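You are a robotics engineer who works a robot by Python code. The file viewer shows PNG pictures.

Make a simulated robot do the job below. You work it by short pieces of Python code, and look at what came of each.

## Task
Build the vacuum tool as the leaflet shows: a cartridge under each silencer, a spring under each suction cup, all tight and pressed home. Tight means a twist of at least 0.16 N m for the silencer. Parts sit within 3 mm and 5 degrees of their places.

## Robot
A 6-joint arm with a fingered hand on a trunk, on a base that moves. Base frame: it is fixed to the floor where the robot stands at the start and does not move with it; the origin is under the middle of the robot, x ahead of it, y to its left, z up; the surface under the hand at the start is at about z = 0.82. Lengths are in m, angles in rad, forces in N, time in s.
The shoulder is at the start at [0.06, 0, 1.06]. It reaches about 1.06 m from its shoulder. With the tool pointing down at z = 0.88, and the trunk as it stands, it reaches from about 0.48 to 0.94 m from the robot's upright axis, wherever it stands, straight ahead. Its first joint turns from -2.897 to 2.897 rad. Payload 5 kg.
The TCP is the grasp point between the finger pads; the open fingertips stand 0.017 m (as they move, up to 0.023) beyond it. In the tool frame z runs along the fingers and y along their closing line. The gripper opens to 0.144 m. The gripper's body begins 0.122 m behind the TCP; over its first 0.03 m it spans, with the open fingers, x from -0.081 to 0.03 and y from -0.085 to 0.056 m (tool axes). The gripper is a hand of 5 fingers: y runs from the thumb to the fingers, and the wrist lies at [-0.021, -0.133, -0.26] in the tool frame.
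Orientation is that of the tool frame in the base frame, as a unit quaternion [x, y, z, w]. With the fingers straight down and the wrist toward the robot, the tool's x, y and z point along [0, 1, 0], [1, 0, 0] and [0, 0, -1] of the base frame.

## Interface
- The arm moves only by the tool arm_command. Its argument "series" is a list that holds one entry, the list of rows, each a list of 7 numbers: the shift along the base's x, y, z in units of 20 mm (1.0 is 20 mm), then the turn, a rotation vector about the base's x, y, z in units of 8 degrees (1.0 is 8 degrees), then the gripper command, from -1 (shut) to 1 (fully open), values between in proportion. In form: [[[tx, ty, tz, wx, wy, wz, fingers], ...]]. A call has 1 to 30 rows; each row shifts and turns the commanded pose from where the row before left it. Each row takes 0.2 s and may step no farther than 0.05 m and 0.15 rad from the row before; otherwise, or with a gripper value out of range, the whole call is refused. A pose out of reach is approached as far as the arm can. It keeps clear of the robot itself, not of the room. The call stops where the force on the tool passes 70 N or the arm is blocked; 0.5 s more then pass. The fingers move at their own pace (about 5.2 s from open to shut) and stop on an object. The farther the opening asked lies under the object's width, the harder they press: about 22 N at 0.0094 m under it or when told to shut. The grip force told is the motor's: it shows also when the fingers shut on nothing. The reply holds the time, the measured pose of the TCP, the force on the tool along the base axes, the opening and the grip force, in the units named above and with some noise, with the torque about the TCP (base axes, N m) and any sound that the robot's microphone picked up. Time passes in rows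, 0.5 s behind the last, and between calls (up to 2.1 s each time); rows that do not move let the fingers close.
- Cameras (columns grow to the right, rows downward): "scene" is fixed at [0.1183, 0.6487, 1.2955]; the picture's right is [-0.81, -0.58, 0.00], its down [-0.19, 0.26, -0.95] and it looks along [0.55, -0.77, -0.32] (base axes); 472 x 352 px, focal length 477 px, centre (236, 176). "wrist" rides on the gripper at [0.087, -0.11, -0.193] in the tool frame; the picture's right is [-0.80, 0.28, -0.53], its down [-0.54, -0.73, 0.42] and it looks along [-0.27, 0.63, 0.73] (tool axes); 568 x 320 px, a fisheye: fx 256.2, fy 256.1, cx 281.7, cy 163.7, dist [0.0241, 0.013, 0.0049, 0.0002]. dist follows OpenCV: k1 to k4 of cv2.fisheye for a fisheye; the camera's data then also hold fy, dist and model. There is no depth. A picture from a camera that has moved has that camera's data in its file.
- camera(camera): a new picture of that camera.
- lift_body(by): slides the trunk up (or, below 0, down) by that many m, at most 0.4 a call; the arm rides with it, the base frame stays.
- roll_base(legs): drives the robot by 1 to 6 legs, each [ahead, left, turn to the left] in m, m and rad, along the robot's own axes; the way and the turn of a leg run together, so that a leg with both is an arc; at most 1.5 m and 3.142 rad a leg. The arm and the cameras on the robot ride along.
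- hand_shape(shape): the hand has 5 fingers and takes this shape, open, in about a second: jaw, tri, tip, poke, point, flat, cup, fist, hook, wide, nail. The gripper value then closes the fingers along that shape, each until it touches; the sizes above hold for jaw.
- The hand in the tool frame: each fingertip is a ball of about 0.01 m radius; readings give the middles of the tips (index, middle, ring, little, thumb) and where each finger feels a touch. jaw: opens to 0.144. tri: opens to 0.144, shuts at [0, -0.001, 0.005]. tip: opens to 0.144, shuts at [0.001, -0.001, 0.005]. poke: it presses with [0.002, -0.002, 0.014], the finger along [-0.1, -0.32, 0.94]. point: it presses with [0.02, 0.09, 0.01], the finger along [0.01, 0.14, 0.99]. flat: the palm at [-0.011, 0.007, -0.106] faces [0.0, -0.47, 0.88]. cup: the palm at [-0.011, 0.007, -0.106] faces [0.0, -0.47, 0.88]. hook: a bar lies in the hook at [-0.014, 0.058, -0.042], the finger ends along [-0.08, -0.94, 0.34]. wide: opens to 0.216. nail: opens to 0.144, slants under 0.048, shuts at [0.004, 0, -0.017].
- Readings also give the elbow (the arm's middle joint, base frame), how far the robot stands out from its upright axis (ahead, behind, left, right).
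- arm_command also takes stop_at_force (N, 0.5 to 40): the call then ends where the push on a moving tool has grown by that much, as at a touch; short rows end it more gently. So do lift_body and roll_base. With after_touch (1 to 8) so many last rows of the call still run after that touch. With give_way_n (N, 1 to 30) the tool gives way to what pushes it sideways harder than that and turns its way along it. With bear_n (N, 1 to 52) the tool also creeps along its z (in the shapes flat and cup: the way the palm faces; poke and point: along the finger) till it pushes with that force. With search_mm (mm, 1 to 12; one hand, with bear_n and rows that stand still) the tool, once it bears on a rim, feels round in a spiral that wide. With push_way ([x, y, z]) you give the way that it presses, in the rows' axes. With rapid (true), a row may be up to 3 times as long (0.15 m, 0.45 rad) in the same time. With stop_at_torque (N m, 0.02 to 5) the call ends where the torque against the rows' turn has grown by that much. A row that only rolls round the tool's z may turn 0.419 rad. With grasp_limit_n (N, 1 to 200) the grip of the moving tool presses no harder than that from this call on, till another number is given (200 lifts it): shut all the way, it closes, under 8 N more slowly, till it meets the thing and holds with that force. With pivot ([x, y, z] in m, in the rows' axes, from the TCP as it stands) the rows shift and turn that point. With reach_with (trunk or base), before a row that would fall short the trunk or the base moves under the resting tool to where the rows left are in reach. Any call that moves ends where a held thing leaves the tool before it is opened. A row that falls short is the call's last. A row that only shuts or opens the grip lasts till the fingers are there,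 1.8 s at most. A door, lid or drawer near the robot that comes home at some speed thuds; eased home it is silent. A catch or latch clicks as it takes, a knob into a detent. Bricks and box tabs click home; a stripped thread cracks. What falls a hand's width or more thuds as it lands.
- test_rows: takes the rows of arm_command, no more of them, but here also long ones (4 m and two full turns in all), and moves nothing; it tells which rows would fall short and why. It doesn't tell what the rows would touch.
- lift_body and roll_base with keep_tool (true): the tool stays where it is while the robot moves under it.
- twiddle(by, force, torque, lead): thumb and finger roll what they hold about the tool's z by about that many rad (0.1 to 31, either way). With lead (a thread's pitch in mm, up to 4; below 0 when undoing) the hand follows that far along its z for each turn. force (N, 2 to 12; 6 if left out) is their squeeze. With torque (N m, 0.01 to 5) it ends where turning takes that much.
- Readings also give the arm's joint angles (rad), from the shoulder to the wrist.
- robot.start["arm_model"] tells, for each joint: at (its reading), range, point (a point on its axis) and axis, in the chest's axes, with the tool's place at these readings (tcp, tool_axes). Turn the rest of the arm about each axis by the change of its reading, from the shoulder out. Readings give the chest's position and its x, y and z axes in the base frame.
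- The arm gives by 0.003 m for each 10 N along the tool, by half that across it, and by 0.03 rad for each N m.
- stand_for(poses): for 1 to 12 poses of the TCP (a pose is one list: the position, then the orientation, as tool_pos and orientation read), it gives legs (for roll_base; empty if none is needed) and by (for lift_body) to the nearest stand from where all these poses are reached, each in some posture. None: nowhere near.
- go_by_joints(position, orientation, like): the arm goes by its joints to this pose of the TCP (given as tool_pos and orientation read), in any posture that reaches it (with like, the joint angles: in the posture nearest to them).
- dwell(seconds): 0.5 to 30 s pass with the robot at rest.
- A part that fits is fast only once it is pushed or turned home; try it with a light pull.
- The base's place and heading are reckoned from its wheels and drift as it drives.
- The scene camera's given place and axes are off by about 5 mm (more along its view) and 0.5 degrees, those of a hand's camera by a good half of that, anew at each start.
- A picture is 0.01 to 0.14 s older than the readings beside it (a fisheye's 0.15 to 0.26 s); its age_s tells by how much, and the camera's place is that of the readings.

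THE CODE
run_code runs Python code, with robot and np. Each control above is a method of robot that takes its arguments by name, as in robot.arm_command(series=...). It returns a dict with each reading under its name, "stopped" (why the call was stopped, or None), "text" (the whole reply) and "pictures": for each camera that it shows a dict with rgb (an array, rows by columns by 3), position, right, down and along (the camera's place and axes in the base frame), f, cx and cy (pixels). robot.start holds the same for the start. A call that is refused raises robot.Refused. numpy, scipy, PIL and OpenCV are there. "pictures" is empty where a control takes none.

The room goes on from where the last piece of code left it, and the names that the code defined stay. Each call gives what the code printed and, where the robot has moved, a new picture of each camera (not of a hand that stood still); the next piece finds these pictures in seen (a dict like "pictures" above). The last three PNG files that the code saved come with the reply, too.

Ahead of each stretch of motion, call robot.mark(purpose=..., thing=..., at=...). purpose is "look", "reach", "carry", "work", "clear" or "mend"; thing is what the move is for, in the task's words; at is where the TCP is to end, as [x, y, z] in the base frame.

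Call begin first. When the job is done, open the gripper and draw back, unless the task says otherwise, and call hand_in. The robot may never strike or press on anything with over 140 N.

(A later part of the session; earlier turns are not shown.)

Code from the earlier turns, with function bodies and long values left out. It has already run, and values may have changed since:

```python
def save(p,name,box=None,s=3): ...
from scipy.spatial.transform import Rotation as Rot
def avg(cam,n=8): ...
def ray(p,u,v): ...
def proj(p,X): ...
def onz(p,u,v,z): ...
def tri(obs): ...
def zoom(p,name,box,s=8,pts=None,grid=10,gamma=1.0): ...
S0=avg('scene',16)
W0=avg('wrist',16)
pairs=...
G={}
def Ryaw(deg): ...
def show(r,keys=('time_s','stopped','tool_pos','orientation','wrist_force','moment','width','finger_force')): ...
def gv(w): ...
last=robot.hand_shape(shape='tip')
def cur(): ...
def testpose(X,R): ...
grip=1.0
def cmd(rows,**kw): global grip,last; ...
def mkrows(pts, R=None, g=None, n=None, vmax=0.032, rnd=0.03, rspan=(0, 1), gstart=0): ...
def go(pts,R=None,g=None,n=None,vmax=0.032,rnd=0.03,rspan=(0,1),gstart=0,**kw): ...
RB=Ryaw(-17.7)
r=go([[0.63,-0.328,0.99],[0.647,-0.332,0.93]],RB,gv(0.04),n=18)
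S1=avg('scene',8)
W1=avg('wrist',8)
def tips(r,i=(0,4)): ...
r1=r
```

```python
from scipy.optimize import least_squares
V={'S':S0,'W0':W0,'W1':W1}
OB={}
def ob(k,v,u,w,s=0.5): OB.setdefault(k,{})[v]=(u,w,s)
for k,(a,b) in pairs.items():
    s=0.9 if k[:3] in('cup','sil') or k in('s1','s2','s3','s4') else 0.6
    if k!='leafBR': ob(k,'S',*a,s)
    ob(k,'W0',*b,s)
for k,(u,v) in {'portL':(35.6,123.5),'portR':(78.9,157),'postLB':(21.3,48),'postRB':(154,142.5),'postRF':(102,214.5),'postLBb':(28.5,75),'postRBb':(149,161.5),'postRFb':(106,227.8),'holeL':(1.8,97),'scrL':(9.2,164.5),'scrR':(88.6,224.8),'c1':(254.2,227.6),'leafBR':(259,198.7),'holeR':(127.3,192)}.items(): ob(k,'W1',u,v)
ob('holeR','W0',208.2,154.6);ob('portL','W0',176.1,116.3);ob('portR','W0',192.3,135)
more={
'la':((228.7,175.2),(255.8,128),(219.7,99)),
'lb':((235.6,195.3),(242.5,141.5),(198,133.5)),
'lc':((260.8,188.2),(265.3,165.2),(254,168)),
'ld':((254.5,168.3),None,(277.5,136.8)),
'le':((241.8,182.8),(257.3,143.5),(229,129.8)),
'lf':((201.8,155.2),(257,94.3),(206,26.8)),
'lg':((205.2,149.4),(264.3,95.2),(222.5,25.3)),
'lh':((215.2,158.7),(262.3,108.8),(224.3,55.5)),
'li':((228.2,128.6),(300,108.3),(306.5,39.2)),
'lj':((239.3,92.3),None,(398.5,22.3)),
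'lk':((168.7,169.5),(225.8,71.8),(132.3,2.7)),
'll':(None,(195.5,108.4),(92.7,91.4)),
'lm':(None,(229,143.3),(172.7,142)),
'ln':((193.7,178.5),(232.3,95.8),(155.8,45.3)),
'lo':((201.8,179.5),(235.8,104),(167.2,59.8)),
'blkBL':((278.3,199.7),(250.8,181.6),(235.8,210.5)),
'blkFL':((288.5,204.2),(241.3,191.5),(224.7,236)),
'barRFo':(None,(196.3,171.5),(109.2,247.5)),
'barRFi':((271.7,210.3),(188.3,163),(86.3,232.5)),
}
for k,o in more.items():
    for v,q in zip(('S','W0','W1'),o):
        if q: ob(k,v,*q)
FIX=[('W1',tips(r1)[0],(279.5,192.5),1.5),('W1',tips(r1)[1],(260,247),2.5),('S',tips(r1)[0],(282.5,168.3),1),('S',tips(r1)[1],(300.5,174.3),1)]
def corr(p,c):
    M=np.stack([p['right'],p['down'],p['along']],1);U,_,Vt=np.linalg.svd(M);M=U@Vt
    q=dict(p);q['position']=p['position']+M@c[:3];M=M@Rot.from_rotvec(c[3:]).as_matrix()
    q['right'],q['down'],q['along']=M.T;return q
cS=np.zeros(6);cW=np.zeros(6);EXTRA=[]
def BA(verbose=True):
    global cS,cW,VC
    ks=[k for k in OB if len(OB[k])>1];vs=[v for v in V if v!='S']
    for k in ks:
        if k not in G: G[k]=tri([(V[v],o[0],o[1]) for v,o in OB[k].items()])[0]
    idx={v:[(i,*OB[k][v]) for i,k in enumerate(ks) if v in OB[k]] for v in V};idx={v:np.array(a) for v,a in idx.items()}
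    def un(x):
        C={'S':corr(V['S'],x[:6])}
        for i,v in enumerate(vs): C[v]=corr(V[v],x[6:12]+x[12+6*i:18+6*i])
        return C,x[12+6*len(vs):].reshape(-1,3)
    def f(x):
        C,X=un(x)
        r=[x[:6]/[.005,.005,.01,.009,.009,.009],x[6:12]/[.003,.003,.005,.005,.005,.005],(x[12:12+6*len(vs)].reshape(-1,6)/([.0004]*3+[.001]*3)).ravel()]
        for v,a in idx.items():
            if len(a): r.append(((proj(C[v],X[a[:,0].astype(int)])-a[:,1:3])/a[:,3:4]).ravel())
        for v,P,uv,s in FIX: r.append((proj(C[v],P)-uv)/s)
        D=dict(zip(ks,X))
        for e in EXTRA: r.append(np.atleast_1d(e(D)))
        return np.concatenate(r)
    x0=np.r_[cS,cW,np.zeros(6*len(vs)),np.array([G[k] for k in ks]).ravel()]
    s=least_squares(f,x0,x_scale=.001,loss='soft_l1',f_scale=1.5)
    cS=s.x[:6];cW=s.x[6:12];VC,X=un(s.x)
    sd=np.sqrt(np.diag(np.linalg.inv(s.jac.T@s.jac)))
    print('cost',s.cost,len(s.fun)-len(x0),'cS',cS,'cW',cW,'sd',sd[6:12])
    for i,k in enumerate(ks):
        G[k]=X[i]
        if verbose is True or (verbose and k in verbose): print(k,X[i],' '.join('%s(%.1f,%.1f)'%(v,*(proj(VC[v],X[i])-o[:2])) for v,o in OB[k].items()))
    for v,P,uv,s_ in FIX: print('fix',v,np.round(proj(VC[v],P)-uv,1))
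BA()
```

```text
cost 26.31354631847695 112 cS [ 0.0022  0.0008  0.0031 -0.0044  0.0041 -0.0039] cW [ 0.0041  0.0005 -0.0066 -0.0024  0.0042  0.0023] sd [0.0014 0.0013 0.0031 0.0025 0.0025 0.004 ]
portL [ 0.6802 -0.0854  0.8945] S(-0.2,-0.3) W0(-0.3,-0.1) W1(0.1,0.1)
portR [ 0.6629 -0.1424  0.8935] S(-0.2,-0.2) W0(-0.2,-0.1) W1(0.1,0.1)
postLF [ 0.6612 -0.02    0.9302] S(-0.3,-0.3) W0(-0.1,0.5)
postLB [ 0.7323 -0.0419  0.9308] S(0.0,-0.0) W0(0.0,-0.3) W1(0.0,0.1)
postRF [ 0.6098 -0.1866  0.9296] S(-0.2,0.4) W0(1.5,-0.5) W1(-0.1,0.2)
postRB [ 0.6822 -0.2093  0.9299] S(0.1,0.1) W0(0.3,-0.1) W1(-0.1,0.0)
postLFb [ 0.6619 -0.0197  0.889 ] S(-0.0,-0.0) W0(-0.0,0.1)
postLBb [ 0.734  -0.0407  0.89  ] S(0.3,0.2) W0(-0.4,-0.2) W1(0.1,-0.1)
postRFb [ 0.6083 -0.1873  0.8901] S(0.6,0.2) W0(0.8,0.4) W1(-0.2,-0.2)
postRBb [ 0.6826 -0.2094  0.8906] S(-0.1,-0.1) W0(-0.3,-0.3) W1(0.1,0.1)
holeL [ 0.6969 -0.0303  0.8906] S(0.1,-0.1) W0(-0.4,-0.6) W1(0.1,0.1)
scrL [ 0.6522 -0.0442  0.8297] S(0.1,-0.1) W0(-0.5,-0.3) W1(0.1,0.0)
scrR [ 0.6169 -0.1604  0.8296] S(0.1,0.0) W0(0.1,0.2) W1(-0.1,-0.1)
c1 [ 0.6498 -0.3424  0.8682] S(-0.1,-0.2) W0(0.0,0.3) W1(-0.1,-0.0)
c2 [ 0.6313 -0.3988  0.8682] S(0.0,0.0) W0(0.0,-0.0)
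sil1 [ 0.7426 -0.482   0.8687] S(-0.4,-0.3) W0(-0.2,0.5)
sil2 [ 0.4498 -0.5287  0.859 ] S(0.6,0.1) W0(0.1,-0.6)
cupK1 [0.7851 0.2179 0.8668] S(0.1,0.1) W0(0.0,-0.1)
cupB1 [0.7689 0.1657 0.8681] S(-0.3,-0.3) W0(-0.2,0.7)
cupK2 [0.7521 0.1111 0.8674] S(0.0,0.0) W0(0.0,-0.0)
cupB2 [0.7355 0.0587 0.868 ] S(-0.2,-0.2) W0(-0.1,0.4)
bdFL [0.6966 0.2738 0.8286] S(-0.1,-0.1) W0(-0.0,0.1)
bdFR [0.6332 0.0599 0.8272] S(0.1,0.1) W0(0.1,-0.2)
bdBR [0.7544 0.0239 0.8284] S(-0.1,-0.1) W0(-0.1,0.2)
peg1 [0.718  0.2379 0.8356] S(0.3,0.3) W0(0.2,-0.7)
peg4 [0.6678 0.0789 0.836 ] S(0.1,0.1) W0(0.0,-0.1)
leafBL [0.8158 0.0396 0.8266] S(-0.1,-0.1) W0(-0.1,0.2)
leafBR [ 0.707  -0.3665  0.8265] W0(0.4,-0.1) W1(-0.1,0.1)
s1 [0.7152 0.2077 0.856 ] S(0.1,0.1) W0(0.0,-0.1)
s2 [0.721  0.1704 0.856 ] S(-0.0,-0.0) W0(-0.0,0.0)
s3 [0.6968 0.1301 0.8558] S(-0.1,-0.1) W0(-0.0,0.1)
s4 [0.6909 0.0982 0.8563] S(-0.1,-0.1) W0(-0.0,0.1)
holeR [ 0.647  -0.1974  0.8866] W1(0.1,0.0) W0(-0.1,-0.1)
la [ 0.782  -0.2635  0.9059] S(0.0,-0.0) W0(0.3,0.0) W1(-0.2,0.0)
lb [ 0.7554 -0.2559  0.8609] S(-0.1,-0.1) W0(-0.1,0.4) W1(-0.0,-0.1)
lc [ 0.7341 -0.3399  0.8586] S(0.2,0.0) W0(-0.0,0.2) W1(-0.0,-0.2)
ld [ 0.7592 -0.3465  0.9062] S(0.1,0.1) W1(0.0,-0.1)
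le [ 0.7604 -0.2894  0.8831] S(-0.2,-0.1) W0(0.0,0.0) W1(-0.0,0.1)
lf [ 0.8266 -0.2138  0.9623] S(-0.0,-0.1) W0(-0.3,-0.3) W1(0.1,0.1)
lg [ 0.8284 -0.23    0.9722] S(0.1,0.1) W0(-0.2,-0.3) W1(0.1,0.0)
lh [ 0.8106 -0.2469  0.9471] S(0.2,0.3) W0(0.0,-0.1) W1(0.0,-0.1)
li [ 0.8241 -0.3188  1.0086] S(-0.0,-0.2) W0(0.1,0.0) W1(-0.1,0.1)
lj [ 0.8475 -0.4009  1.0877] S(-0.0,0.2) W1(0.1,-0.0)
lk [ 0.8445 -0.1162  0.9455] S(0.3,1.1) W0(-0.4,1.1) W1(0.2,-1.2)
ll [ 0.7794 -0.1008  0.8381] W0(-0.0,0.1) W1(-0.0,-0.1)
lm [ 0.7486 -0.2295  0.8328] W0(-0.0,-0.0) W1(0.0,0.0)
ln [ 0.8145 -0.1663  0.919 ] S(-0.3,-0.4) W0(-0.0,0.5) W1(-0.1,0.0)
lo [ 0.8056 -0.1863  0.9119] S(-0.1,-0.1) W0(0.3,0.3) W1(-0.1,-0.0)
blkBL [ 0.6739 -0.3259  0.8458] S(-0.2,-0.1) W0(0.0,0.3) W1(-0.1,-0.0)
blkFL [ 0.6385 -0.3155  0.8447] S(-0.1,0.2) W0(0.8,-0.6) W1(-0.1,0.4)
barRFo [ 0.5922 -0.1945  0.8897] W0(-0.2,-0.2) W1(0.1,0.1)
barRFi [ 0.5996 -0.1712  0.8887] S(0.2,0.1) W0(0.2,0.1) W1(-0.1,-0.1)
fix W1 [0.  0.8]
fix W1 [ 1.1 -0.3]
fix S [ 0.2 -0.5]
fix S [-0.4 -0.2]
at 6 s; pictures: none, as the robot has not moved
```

```python
def camtool(r,p):
    R=Rot.from_quat(r['orientation']).inv()
    return R.apply(p['position']-r['tool_pos']),R.apply(np.array([p['right'],p['down'],p['along']]))
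print(camtool(robot.start,robot.start['pictures']['wrist']));print(camtool(robot.start,W0)[0])
print(r1['pictures'].keys())
print(camtool(r1,W1))
r=robot.dwell(seconds=0.5);last=r;print(r['text']);print(camtool(r,W1)[0])
print(robot.camera(camera='wrist').keys())
```

```text
(array([ 0.0865, -0.1091, -0.1935]), array([[-0.7976,  0.2837, -0.5324],
       [-0.5413, -0.7261,  0.424 ],
       [-0.2663,  0.6264,  0.7327]]))
[ 0.0865 -0.1091 -0.1935]
dict_keys([])
(array([ 0.0874, -0.1083, -0.193 ]), array([[-0.7949,  0.2844, -0.5361],
       [-0.5442, -0.725 ,  0.4222],
       [-0.2686,  0.6273,  0.7309]]))
time_s: 6.1
tool_pos: [0.6448, -0.3315, 0.9304]
orientation: [0.807, 0.59, -0.002, -0.002]
wrist_force: [-0.7, -0.3, 0.4]
mean force: [0.08, -0.22, -0.13]
moment: [0.01, -0.01, 0.03]
width: 0.0394
finger_force: 0.0
shape: tip
fingertips: [[-0.0001, 0.0291, 0.0042], [-0.0116, -0.0046, -0.0668], [-0.0346, -0.0098, -0.0785], [-0.0513, -0.0115, -0.0881], [-0.0009, -0.0315, 0.0043]]
joint angles: [0.602, 0.41, 0.0, 1.696, 0.281, 0.517, -0.745]
elbow: [0.2084, -0.1012, 1.3688]
trunk travel left (down, up): [-0.469, 0.121]
robot x, y, heading: [-0.0023, 0.0012, 0.005]
stands out: [0.714, 0.319, 0.319, 0.426]
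chest position: [0.0002, -0.0, 1.0606]
chest axes: [[1.0, 0.0, -0.001], [0.0, 1.0, 0.0005], [0.001, -0.0005, 1.0]]
[ 0.0872 -0.1085 -0.1931]
dict_keys(['stopped', 'text', 'taken', 'pictures'])
at 6 s; pictures: scene, wrist
```

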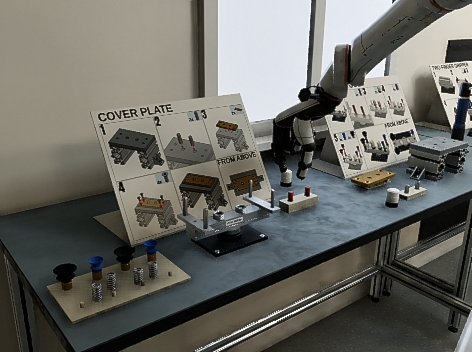

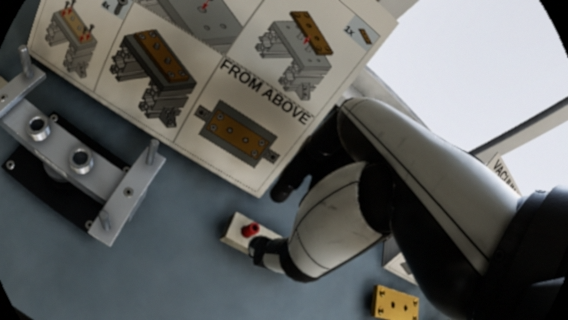

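```python
A=np.array([np.cos(np.radians(-17.2)),np.sin(np.radians(-17.2)),0]);Lf=np.array([-A[1],A[0],0]);Z=np.array([0,0,1.])
def at(P,z): return np.array([P[0],P[1],z])
def mark(p,t,X): robot.mark(purpose=p,thing=t,at=[float(x) for x in X])
T=at(G['c1'],0.8645)+0.001*A
mark('reach','cartridge',T)
r=go([at(T,0.895),T],RB,gv(0.028),n=7);print(T)
def look(n=6):
    global Sx,Wx,Sc,Wc
    Sx=avg('scene',n);Wx=avg('wrist',n);Sc=corr(Sx,cS);Wc=corr(Wx,cW)
def views(pts=None,hw=60,hs=35,c=None,gamma=.75):
    p=np.array(last['tool_pos']) if c is None else c
    P=np.vstack([tips(last)]+([np.array(pts)] if pts is not None else []))
    u,v=proj(Wc,p).astype(int);zoom(Wc,'a.png',(u-hw-10,v-hw+10,u+hw-10,v+hw+10),int(520/hw),proj(Wc,P),gamma=gamma)
    u,v=proj(Sc,p).astype(int);zoom(Sc,'b.png',(u-hs,v-hs+10,u+hs,v+hs+10),int(500/hs),proj(Sc,P),gamma=gamma)
look();views([G['c1'],at(G['c1'],.845)]);print(tips(r))
```

```text
{'time_s': 7.9, 'stopped': None, 'tool_pos': [0.6535, -0.3427, 0.8662], 'orientation': [0.807, 0.591, 0.002, 0.0], 'wrist_force': [-0.3, -0.1, 1.4], 'moment': [-0.01, 0.02, 0.02], 'width': 0.0286, 'finger_force': 0.0}
[ 0.6508 -0.3427  0.8645]
[[ 0.6776 -0.3491  0.8603]
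 [ 0.6267 -0.3346  0.8607]]
at 8 s; pictures: scene, wrist, a.png, b.png
```

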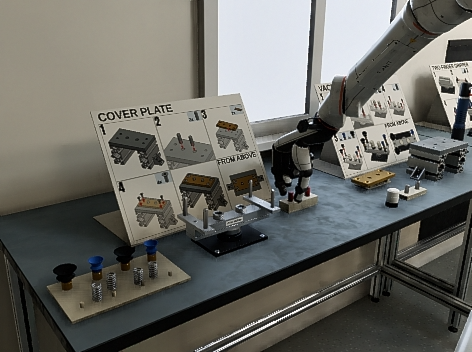

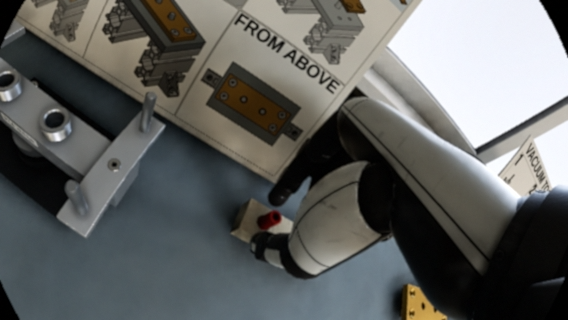

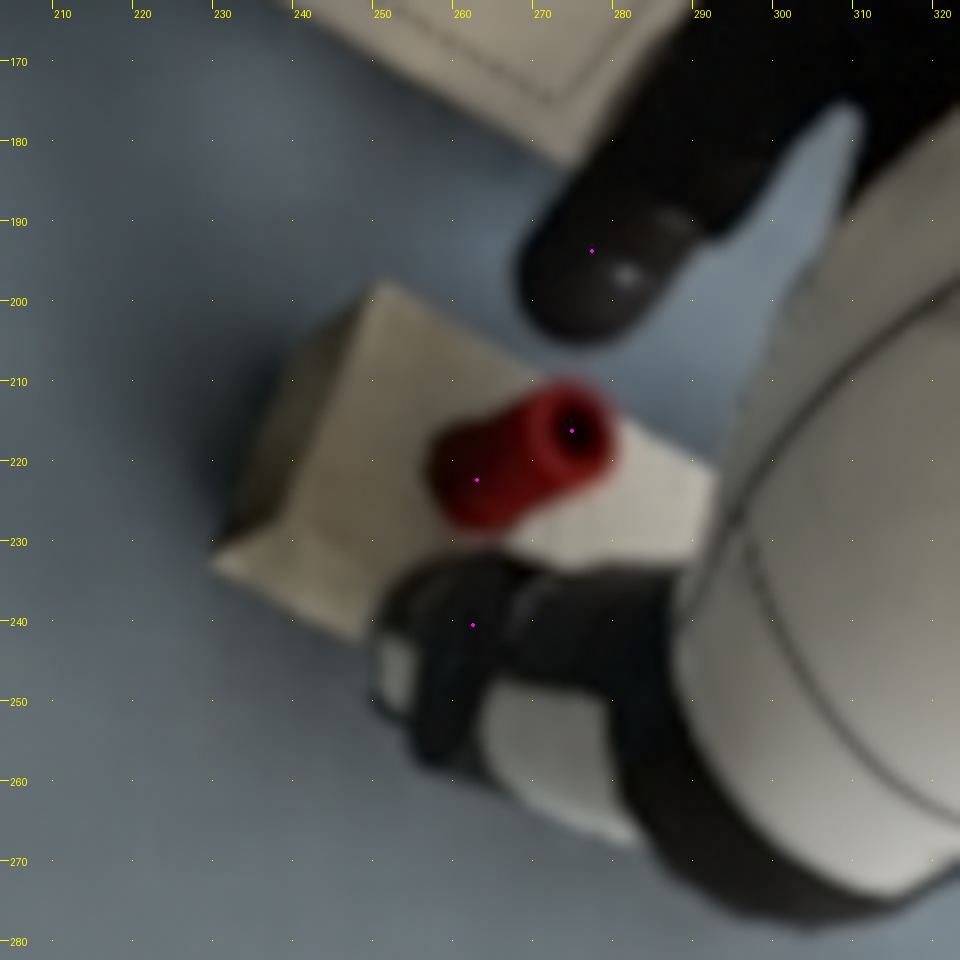

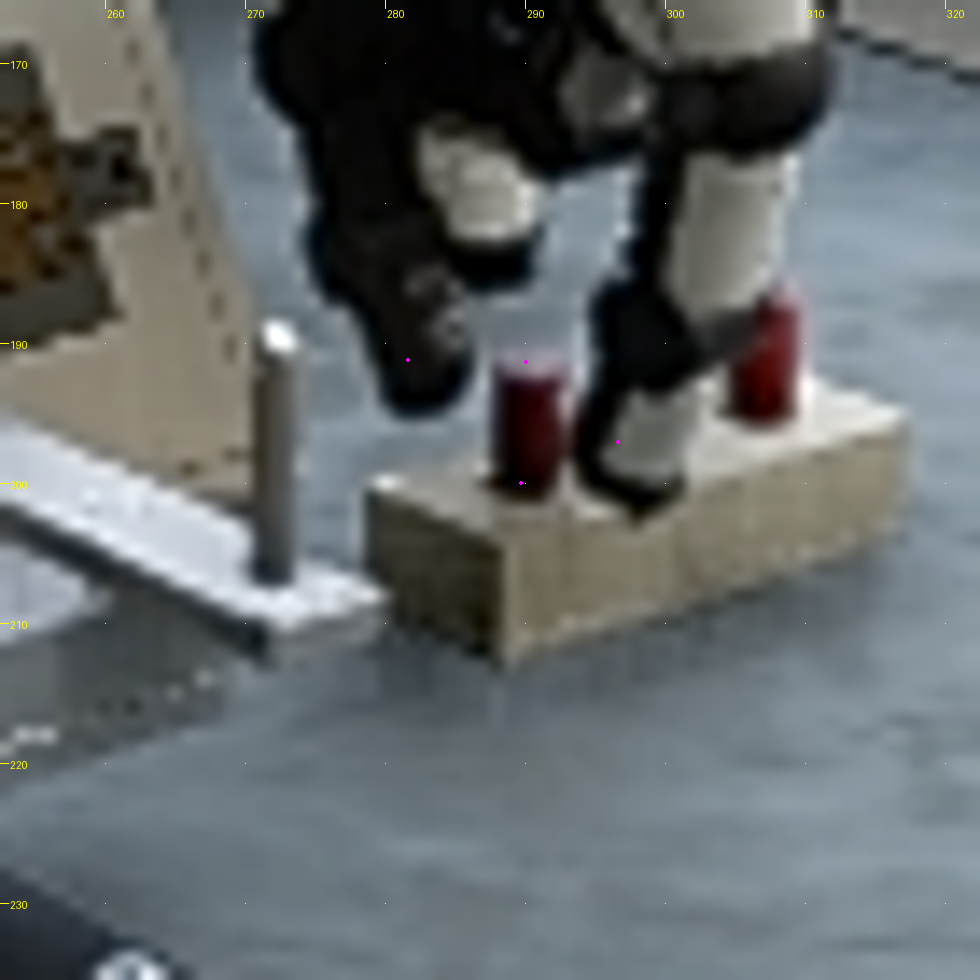

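```python
V['W2']=Wx;ob('c1','W2',275,216.2);ob('blkBL','W2',251.2,196.7);ob('blkFL','W2',238.7,227)
def rel(d,g=None,n=1,w=(0,0,0)): 
    return [list(np.array(d,float)/0.02/n)+list(np.array(w,float)/8/n)+[grip if g is None else g]]*n
r=cmd(rel([-.002,-.0008,-.001],-1)+rel([0,0,0],-1,2),grasp_limit_n=14);print(r['text'])
look();views([G['c1'],at(G['c1'],.845)]);print(tips(r))
zoom(V['W2'],'c.png',(0,50,180,250),6,proj(corr(V['W2'],cW),np.array([G[k] for k in('portL','portR','postRB','postRF','holeR','barRFo','barRFi','postRBb','postRFb')])),gamma=.8)
```

```text
time_s: 9.0
tool_pos: [0.6498, -0.3445, 0.8643]
orientation: [0.807, 0.591, 0.002, 0.001]
wrist_force: [0.2, 0.1, -0.2]
mean force: [0.18, -0.09, 0.63]
moment: [-0.02, -0.02, 0.02]
width: 0.0125
finger_force: 13.6
shape: tip
fingertips: [[0.0013, 0.0172, 0.0054], [-0.0125, -0.0042, -0.068], [-0.0351, -0.01, -0.0801], [-0.0523, -0.0116, -0.089], [0.0001, -0.0156, 0.0042]]
touch: [[0.0002, 0.0088, 0.0055], -, -, -, [-0.0009, -0.0047, 0.0043]]
joint angles: [0.618, 0.524, 0.0, 1.712, 0.508, 0.386, -0.925]
elbow: [0.2318, -0.1205, 1.3457]
joints allow a turn about the tool's z of: [0.0, -1.745]
trunk travel left (down, up): [-0.469, 0.121]
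robot x, y, heading: [-0.0023, 0.0012, 0.005]
stands out: [0.71, 0.319, 0.319, 0.438]
chest position: [0.0003, -0.0, 1.0606]
chest axes: [[1.0, 0.0, -0.0011], [0.0, 1.0, 0.0006], [0.0011, -0.0006, 1.0]]
[[ 0.6666 -0.3484  0.859 ]
 [ 0.635  -0.3397  0.86  ]]
at 9 s; pictures: scene, wrist, a.png, b.png, c.png
```

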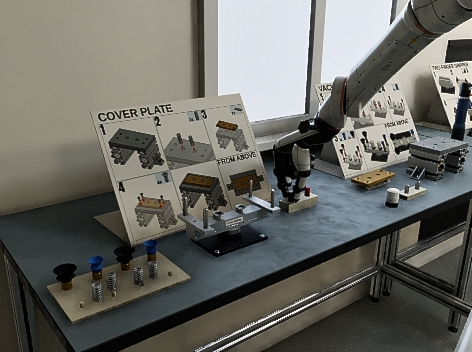

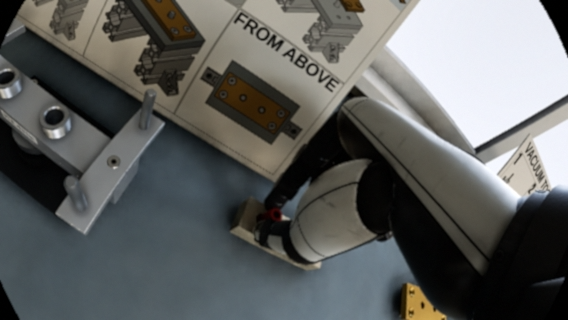

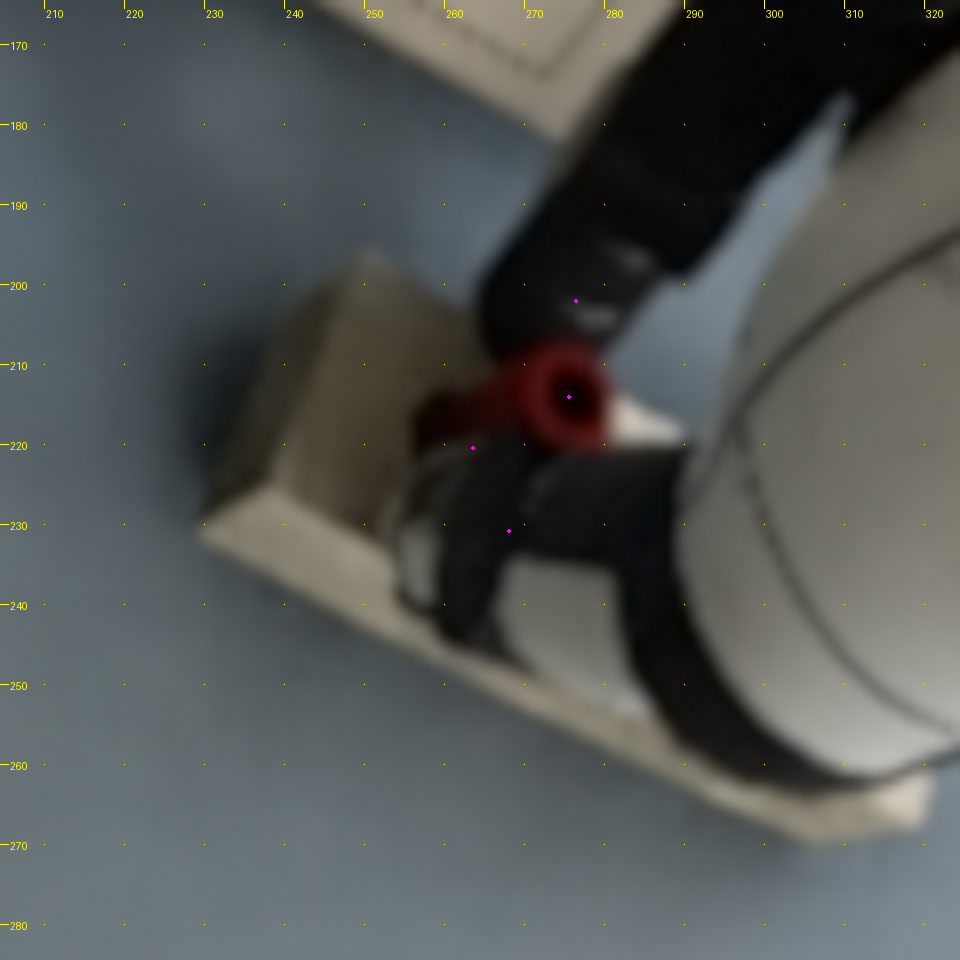

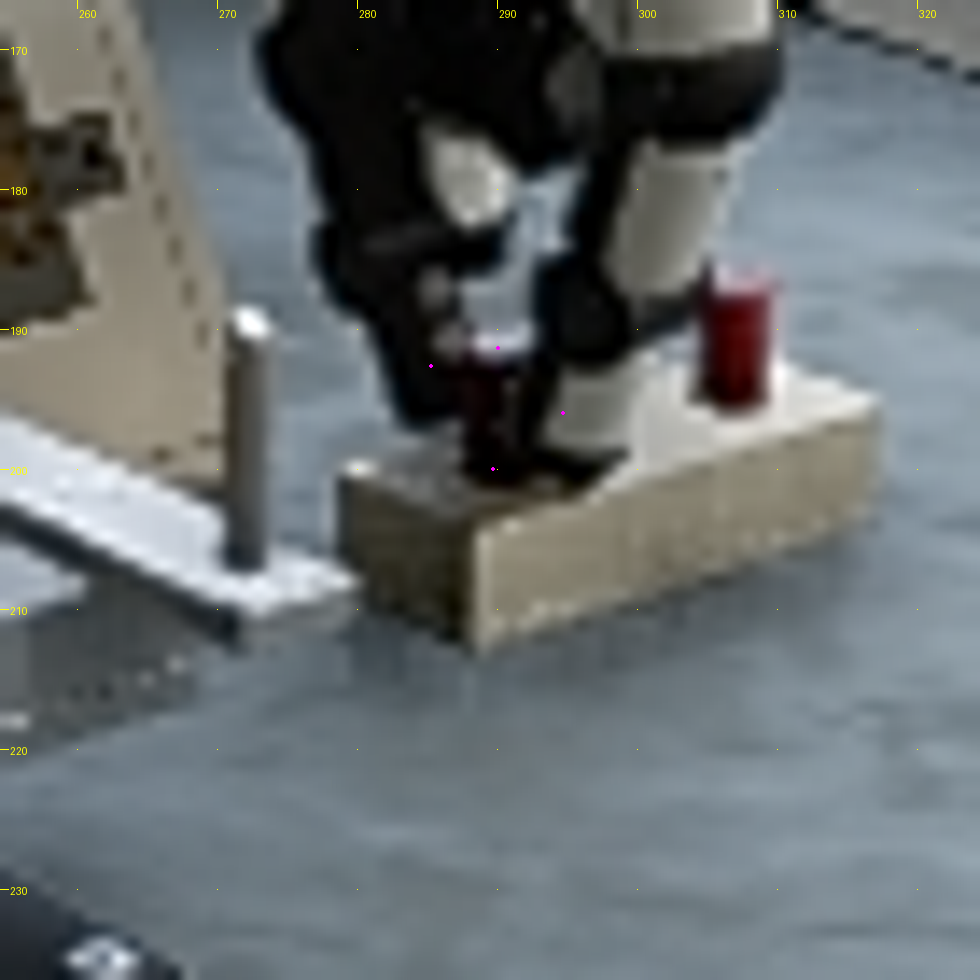

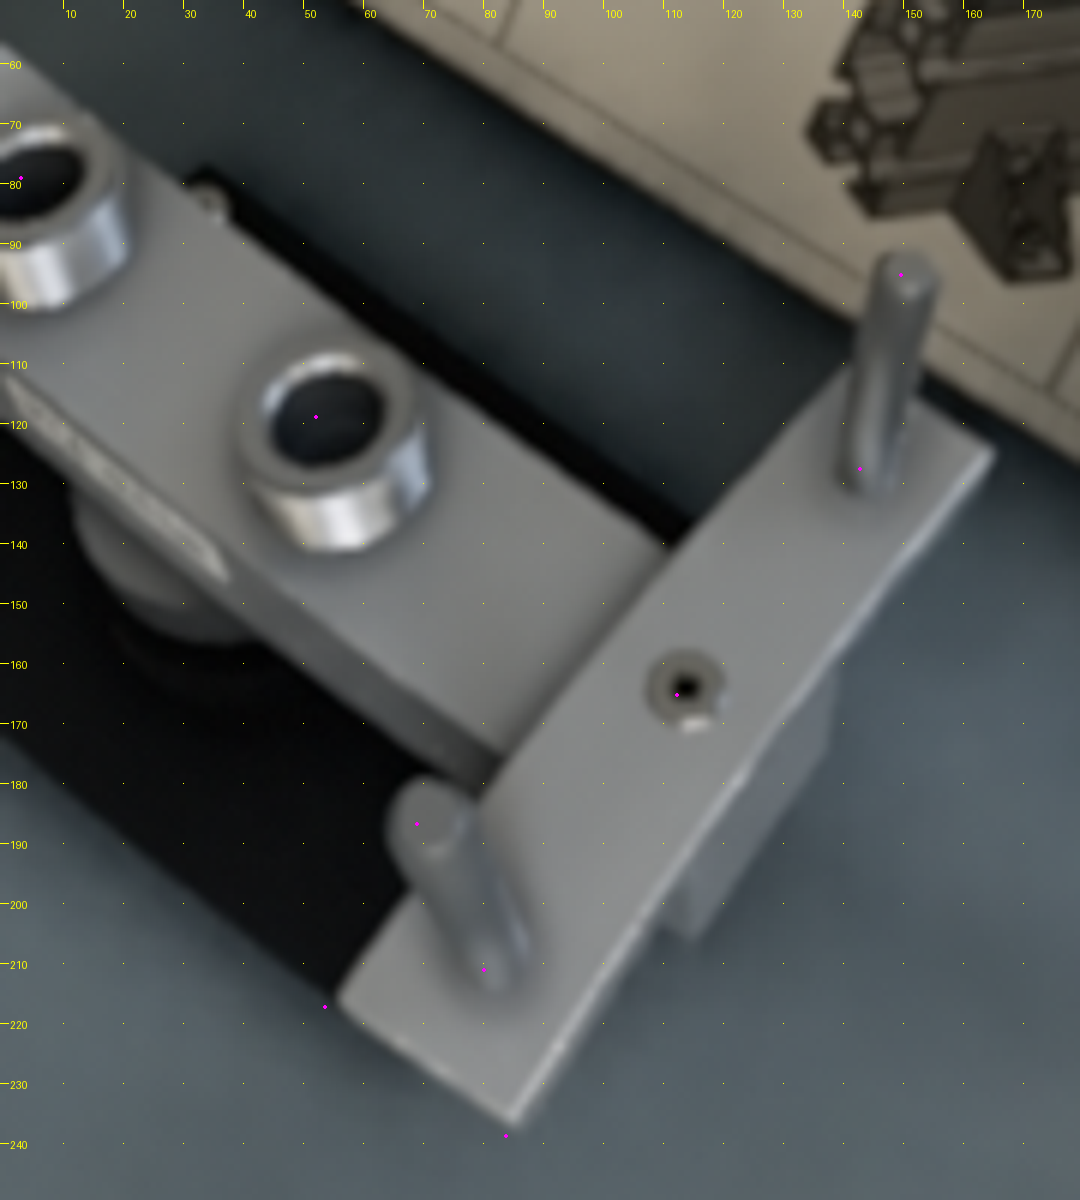

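```python
for k,(u,v) in {'portR':(53.5,117.8),'postRB':(150.7,95),'postRF':(70.3,185.6),'postRBb':(144.3,127.5),'postRFb':(81.7,209.5),'holeR':(113.6,164.2),'barRFo':(85,238),'barRFi':(55,216),'leafBR':(275,184)}.items(): ob(k,'W2',u,v)
BA(['portL','portR','postRB','postRF','c1','c2'])
rg=last;p,_=cur()
off=G['c1']-p;print(off)
T=at(G['portL']-off,0.945)
mark('carry','cartridge',T)
r=go([at(p,0.90)],RB,n=5,stop_at_force=12)
if not r['stopped']:
    r=go([at(p,0.988),at(T,0.988),T],RB,rnd=.05)
    look();views([G['portL'],G['portR']]);print(r['text'])
```

```text
cost 31.43325009621275 136 cS [ 0.0021  0.0013  0.0013 -0.0038  0.004  -0.0033] cW [ 0.0036  0.0008 -0.0074 -0.0013  0.0053  0.0025] sd [0.0013 0.0012 0.003  0.0022 0.0022 0.004 ]
portL [ 0.6803 -0.0851  0.8946] S(-0.2,-0.3) W0(-0.3,-0.1) W1(0.1,0.1)
portR [ 0.6631 -0.1421  0.8938] S(-0.2,-0.3) W0(-0.1,-0.2) W1(0.1,-0.1) W2(-0.1,0.2)
postRF [ 0.6097 -0.1863  0.9298] S(-0.1,0.3) W0(1.5,-0.5) W1(-0.2,0.2) W2(0.0,0.0)
postRB [ 0.6823 -0.2091  0.9299] S(0.1,0.2) W0(0.2,-0.1) W1(-0.1,0.1) W2(0.0,-0.1)
c1 [ 0.6497 -0.3422  0.8679] S(-0.0,-0.0) W0(-0.1,0.4) W1(-0.3,0.2) W2(0.2,-0.2)
c2 [ 0.6314 -0.3989  0.8682] S(0.0,0.0) W0(0.0,-0.0)
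fix W1 [0.  0.9]
fix W1 [ 1.2 -0.4]
fix S [ 0.2 -0.4]
fix S [-0.4 -0.2]
[-0.0001  0.0023  0.0036]
{'time_s': 11.0, 'stopped': None, 'tool_pos': [0.6504, -0.3438, 0.8997], 'orientation': [0.807, 0.59, 0.002, 0.001], 'wrist_force': [-0.1, 0.0, 0.5], 'moment': [0.01, -0.04, 0.0], 'width': 0.0106, 'finger_force': 14.3}
{'time_s': 15.4, 'stopped': None, 'tool_pos': [0.6804, -0.0876, 0.945], 'orientation': [0.808, 0.589, -0.001, -0.002], 'wrist_force': [0.0, 0.7, 0.3], 'moment': [-0.02, 0.0, 0.01], 'width': 0.0111, 'finger_force': 14.1}
time_s: 15.4
tool_pos: [0.6804, -0.0876, 0.945]
orientation: [0.808, 0.589, -0.001, -0.002]
wrist_force: [0.0, 0.7, 0.3]
moment: [-0.02, 0.0, 0.01]
width: 0.0111
finger_force: 14.1
shape: tip
fingertips: [[0.0023, 0.0152, 0.0049], [-0.0116, -0.003, -0.0826], [-0.0356, -0.0063, -0.0925], [-0.0529, -0.008, -0.0996], [-0.0002, -0.0135, 0.0041]]
touch: [[-0.0002, 0.0077, 0.0049], -, -, -, [-0.0015, -0.006, 0.0042]]
joint angles: [0.138, 0.246, 0.0, 1.894, -0.389, 0.44, 0.284]
elbow: [0.1825, -0.0183, 1.3915]
joints allow a turn about the tool's z of: [2.443, 0.0]
trunk travel left (down, up): [-0.469, 0.121]
robot x, y, heading: [-0.0023, 0.0012, 0.005]
stands out: [0.741, 0.319, 0.319, 0.319]
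chest position: [0.0008, 0.0012, 1.0609]
chest axes: [[1.0, 0.0, -0.0011], [0.0, 1.0, -0.0002], [0.0011, 0.0002, 1.0]]
at 15 s; pictures: scene, wrist, a.png, b.png
```

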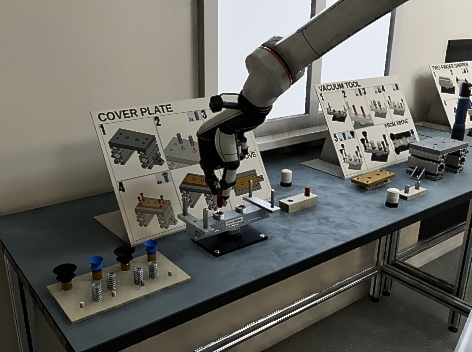

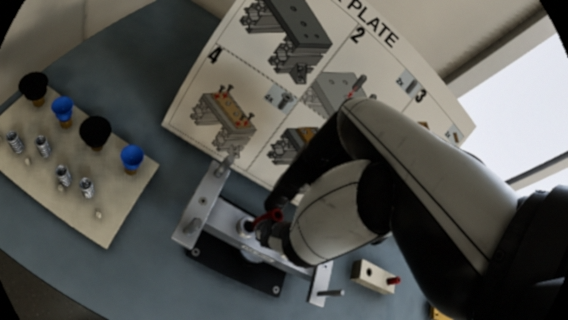

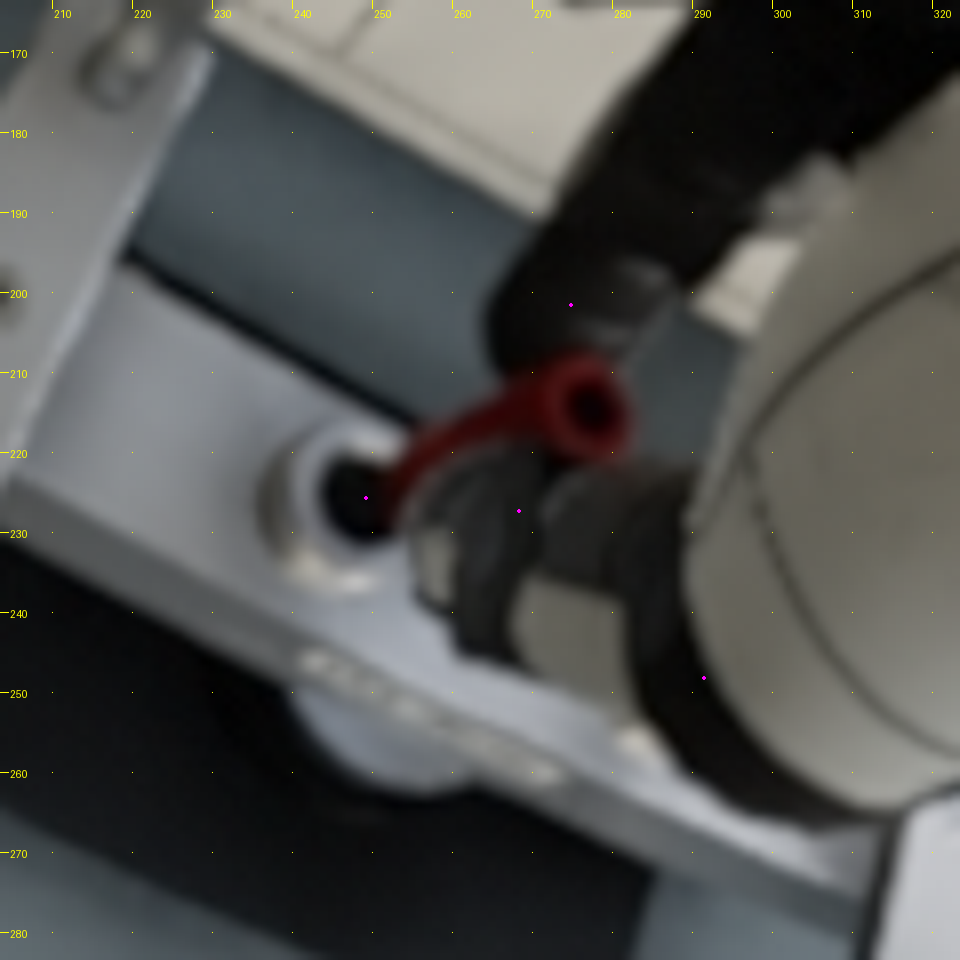

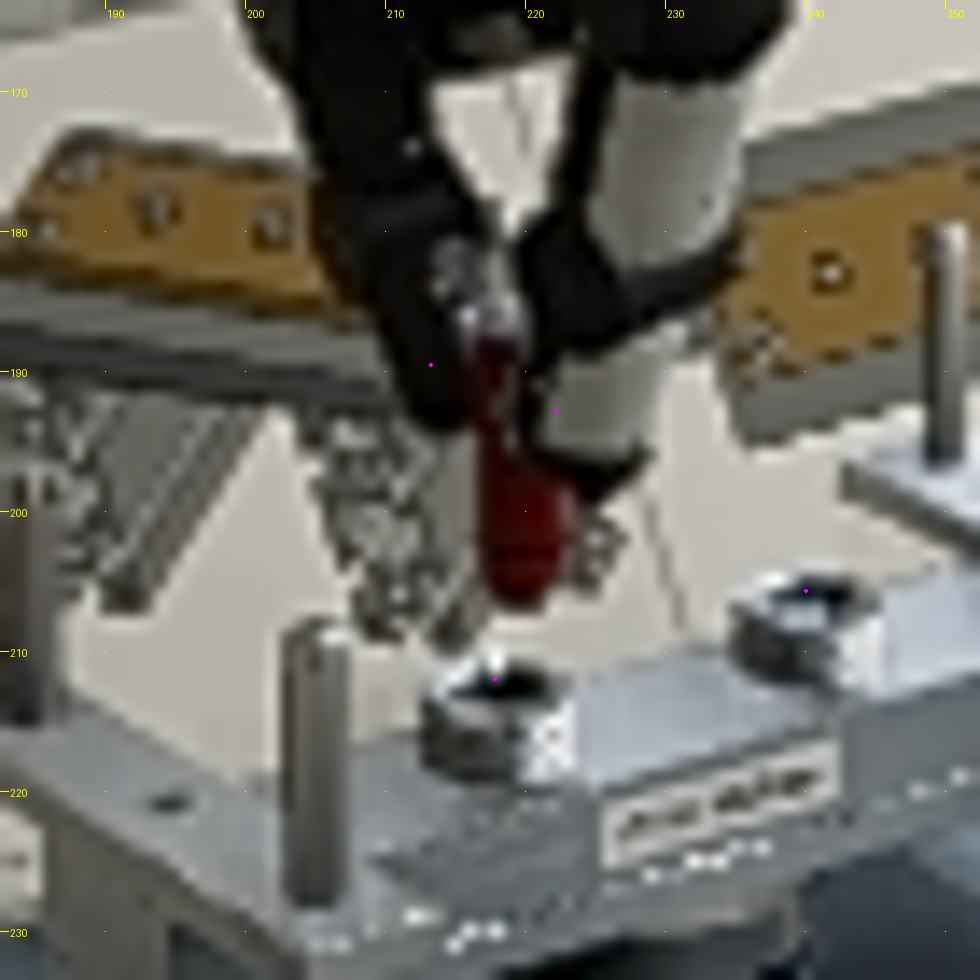

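```python
V['W3']=Wx
def circ(c,r,ax=(0,0,1),n=24):
    ax=np.array(ax,float);ax/=np.linalg.norm(ax);a=np.cross(ax,[1,0,0]);a/=np.linalg.norm(a);b=np.cross(ax,a)
    t=np.linspace(0,2*np.pi,n,endpoint=False);return np.array(c)+r*(np.outer(np.cos(t),a)+np.outer(np.sin(t),b))
top,res=tri([(Wc,276.8,214.3),(Sc,218,186.3)]);print(top,res)
bot,res=tri([(Wc,255.5,226),(Sc,219.6,205.6)]);print(bot,res)
ax=top-bot
views(np.vstack([circ(top,.0062,ax),circ(bot,.0048,ax),circ(bot+ax*.08,.0062,ax),circ(G['portL'],.0075)]),hw=40,hs=25)
ks=['cupK1','cupB1','cupK2','cupB2','bdFR','bdBR','peg4','s1','s2','s3','s4','postLF','postLB','postLFb','postLBb','holeL','leafBL','scrL']
zoom(Wc,'c.png',(0,60,250,270),6,proj(Wc,np.array([G[k] for k in ks])),gamma=.7)
```

```text
[ 0.6781 -0.0848  0.9527] [array([-0.4, -0.7]), array([ 0.4, -0. ])]
[ 0.6762 -0.0854  0.91  ] [array([0.2, 0.2]), array([-0.1,  0. ])]
at 15 s; pictures: a.png, b.png, c.png
```

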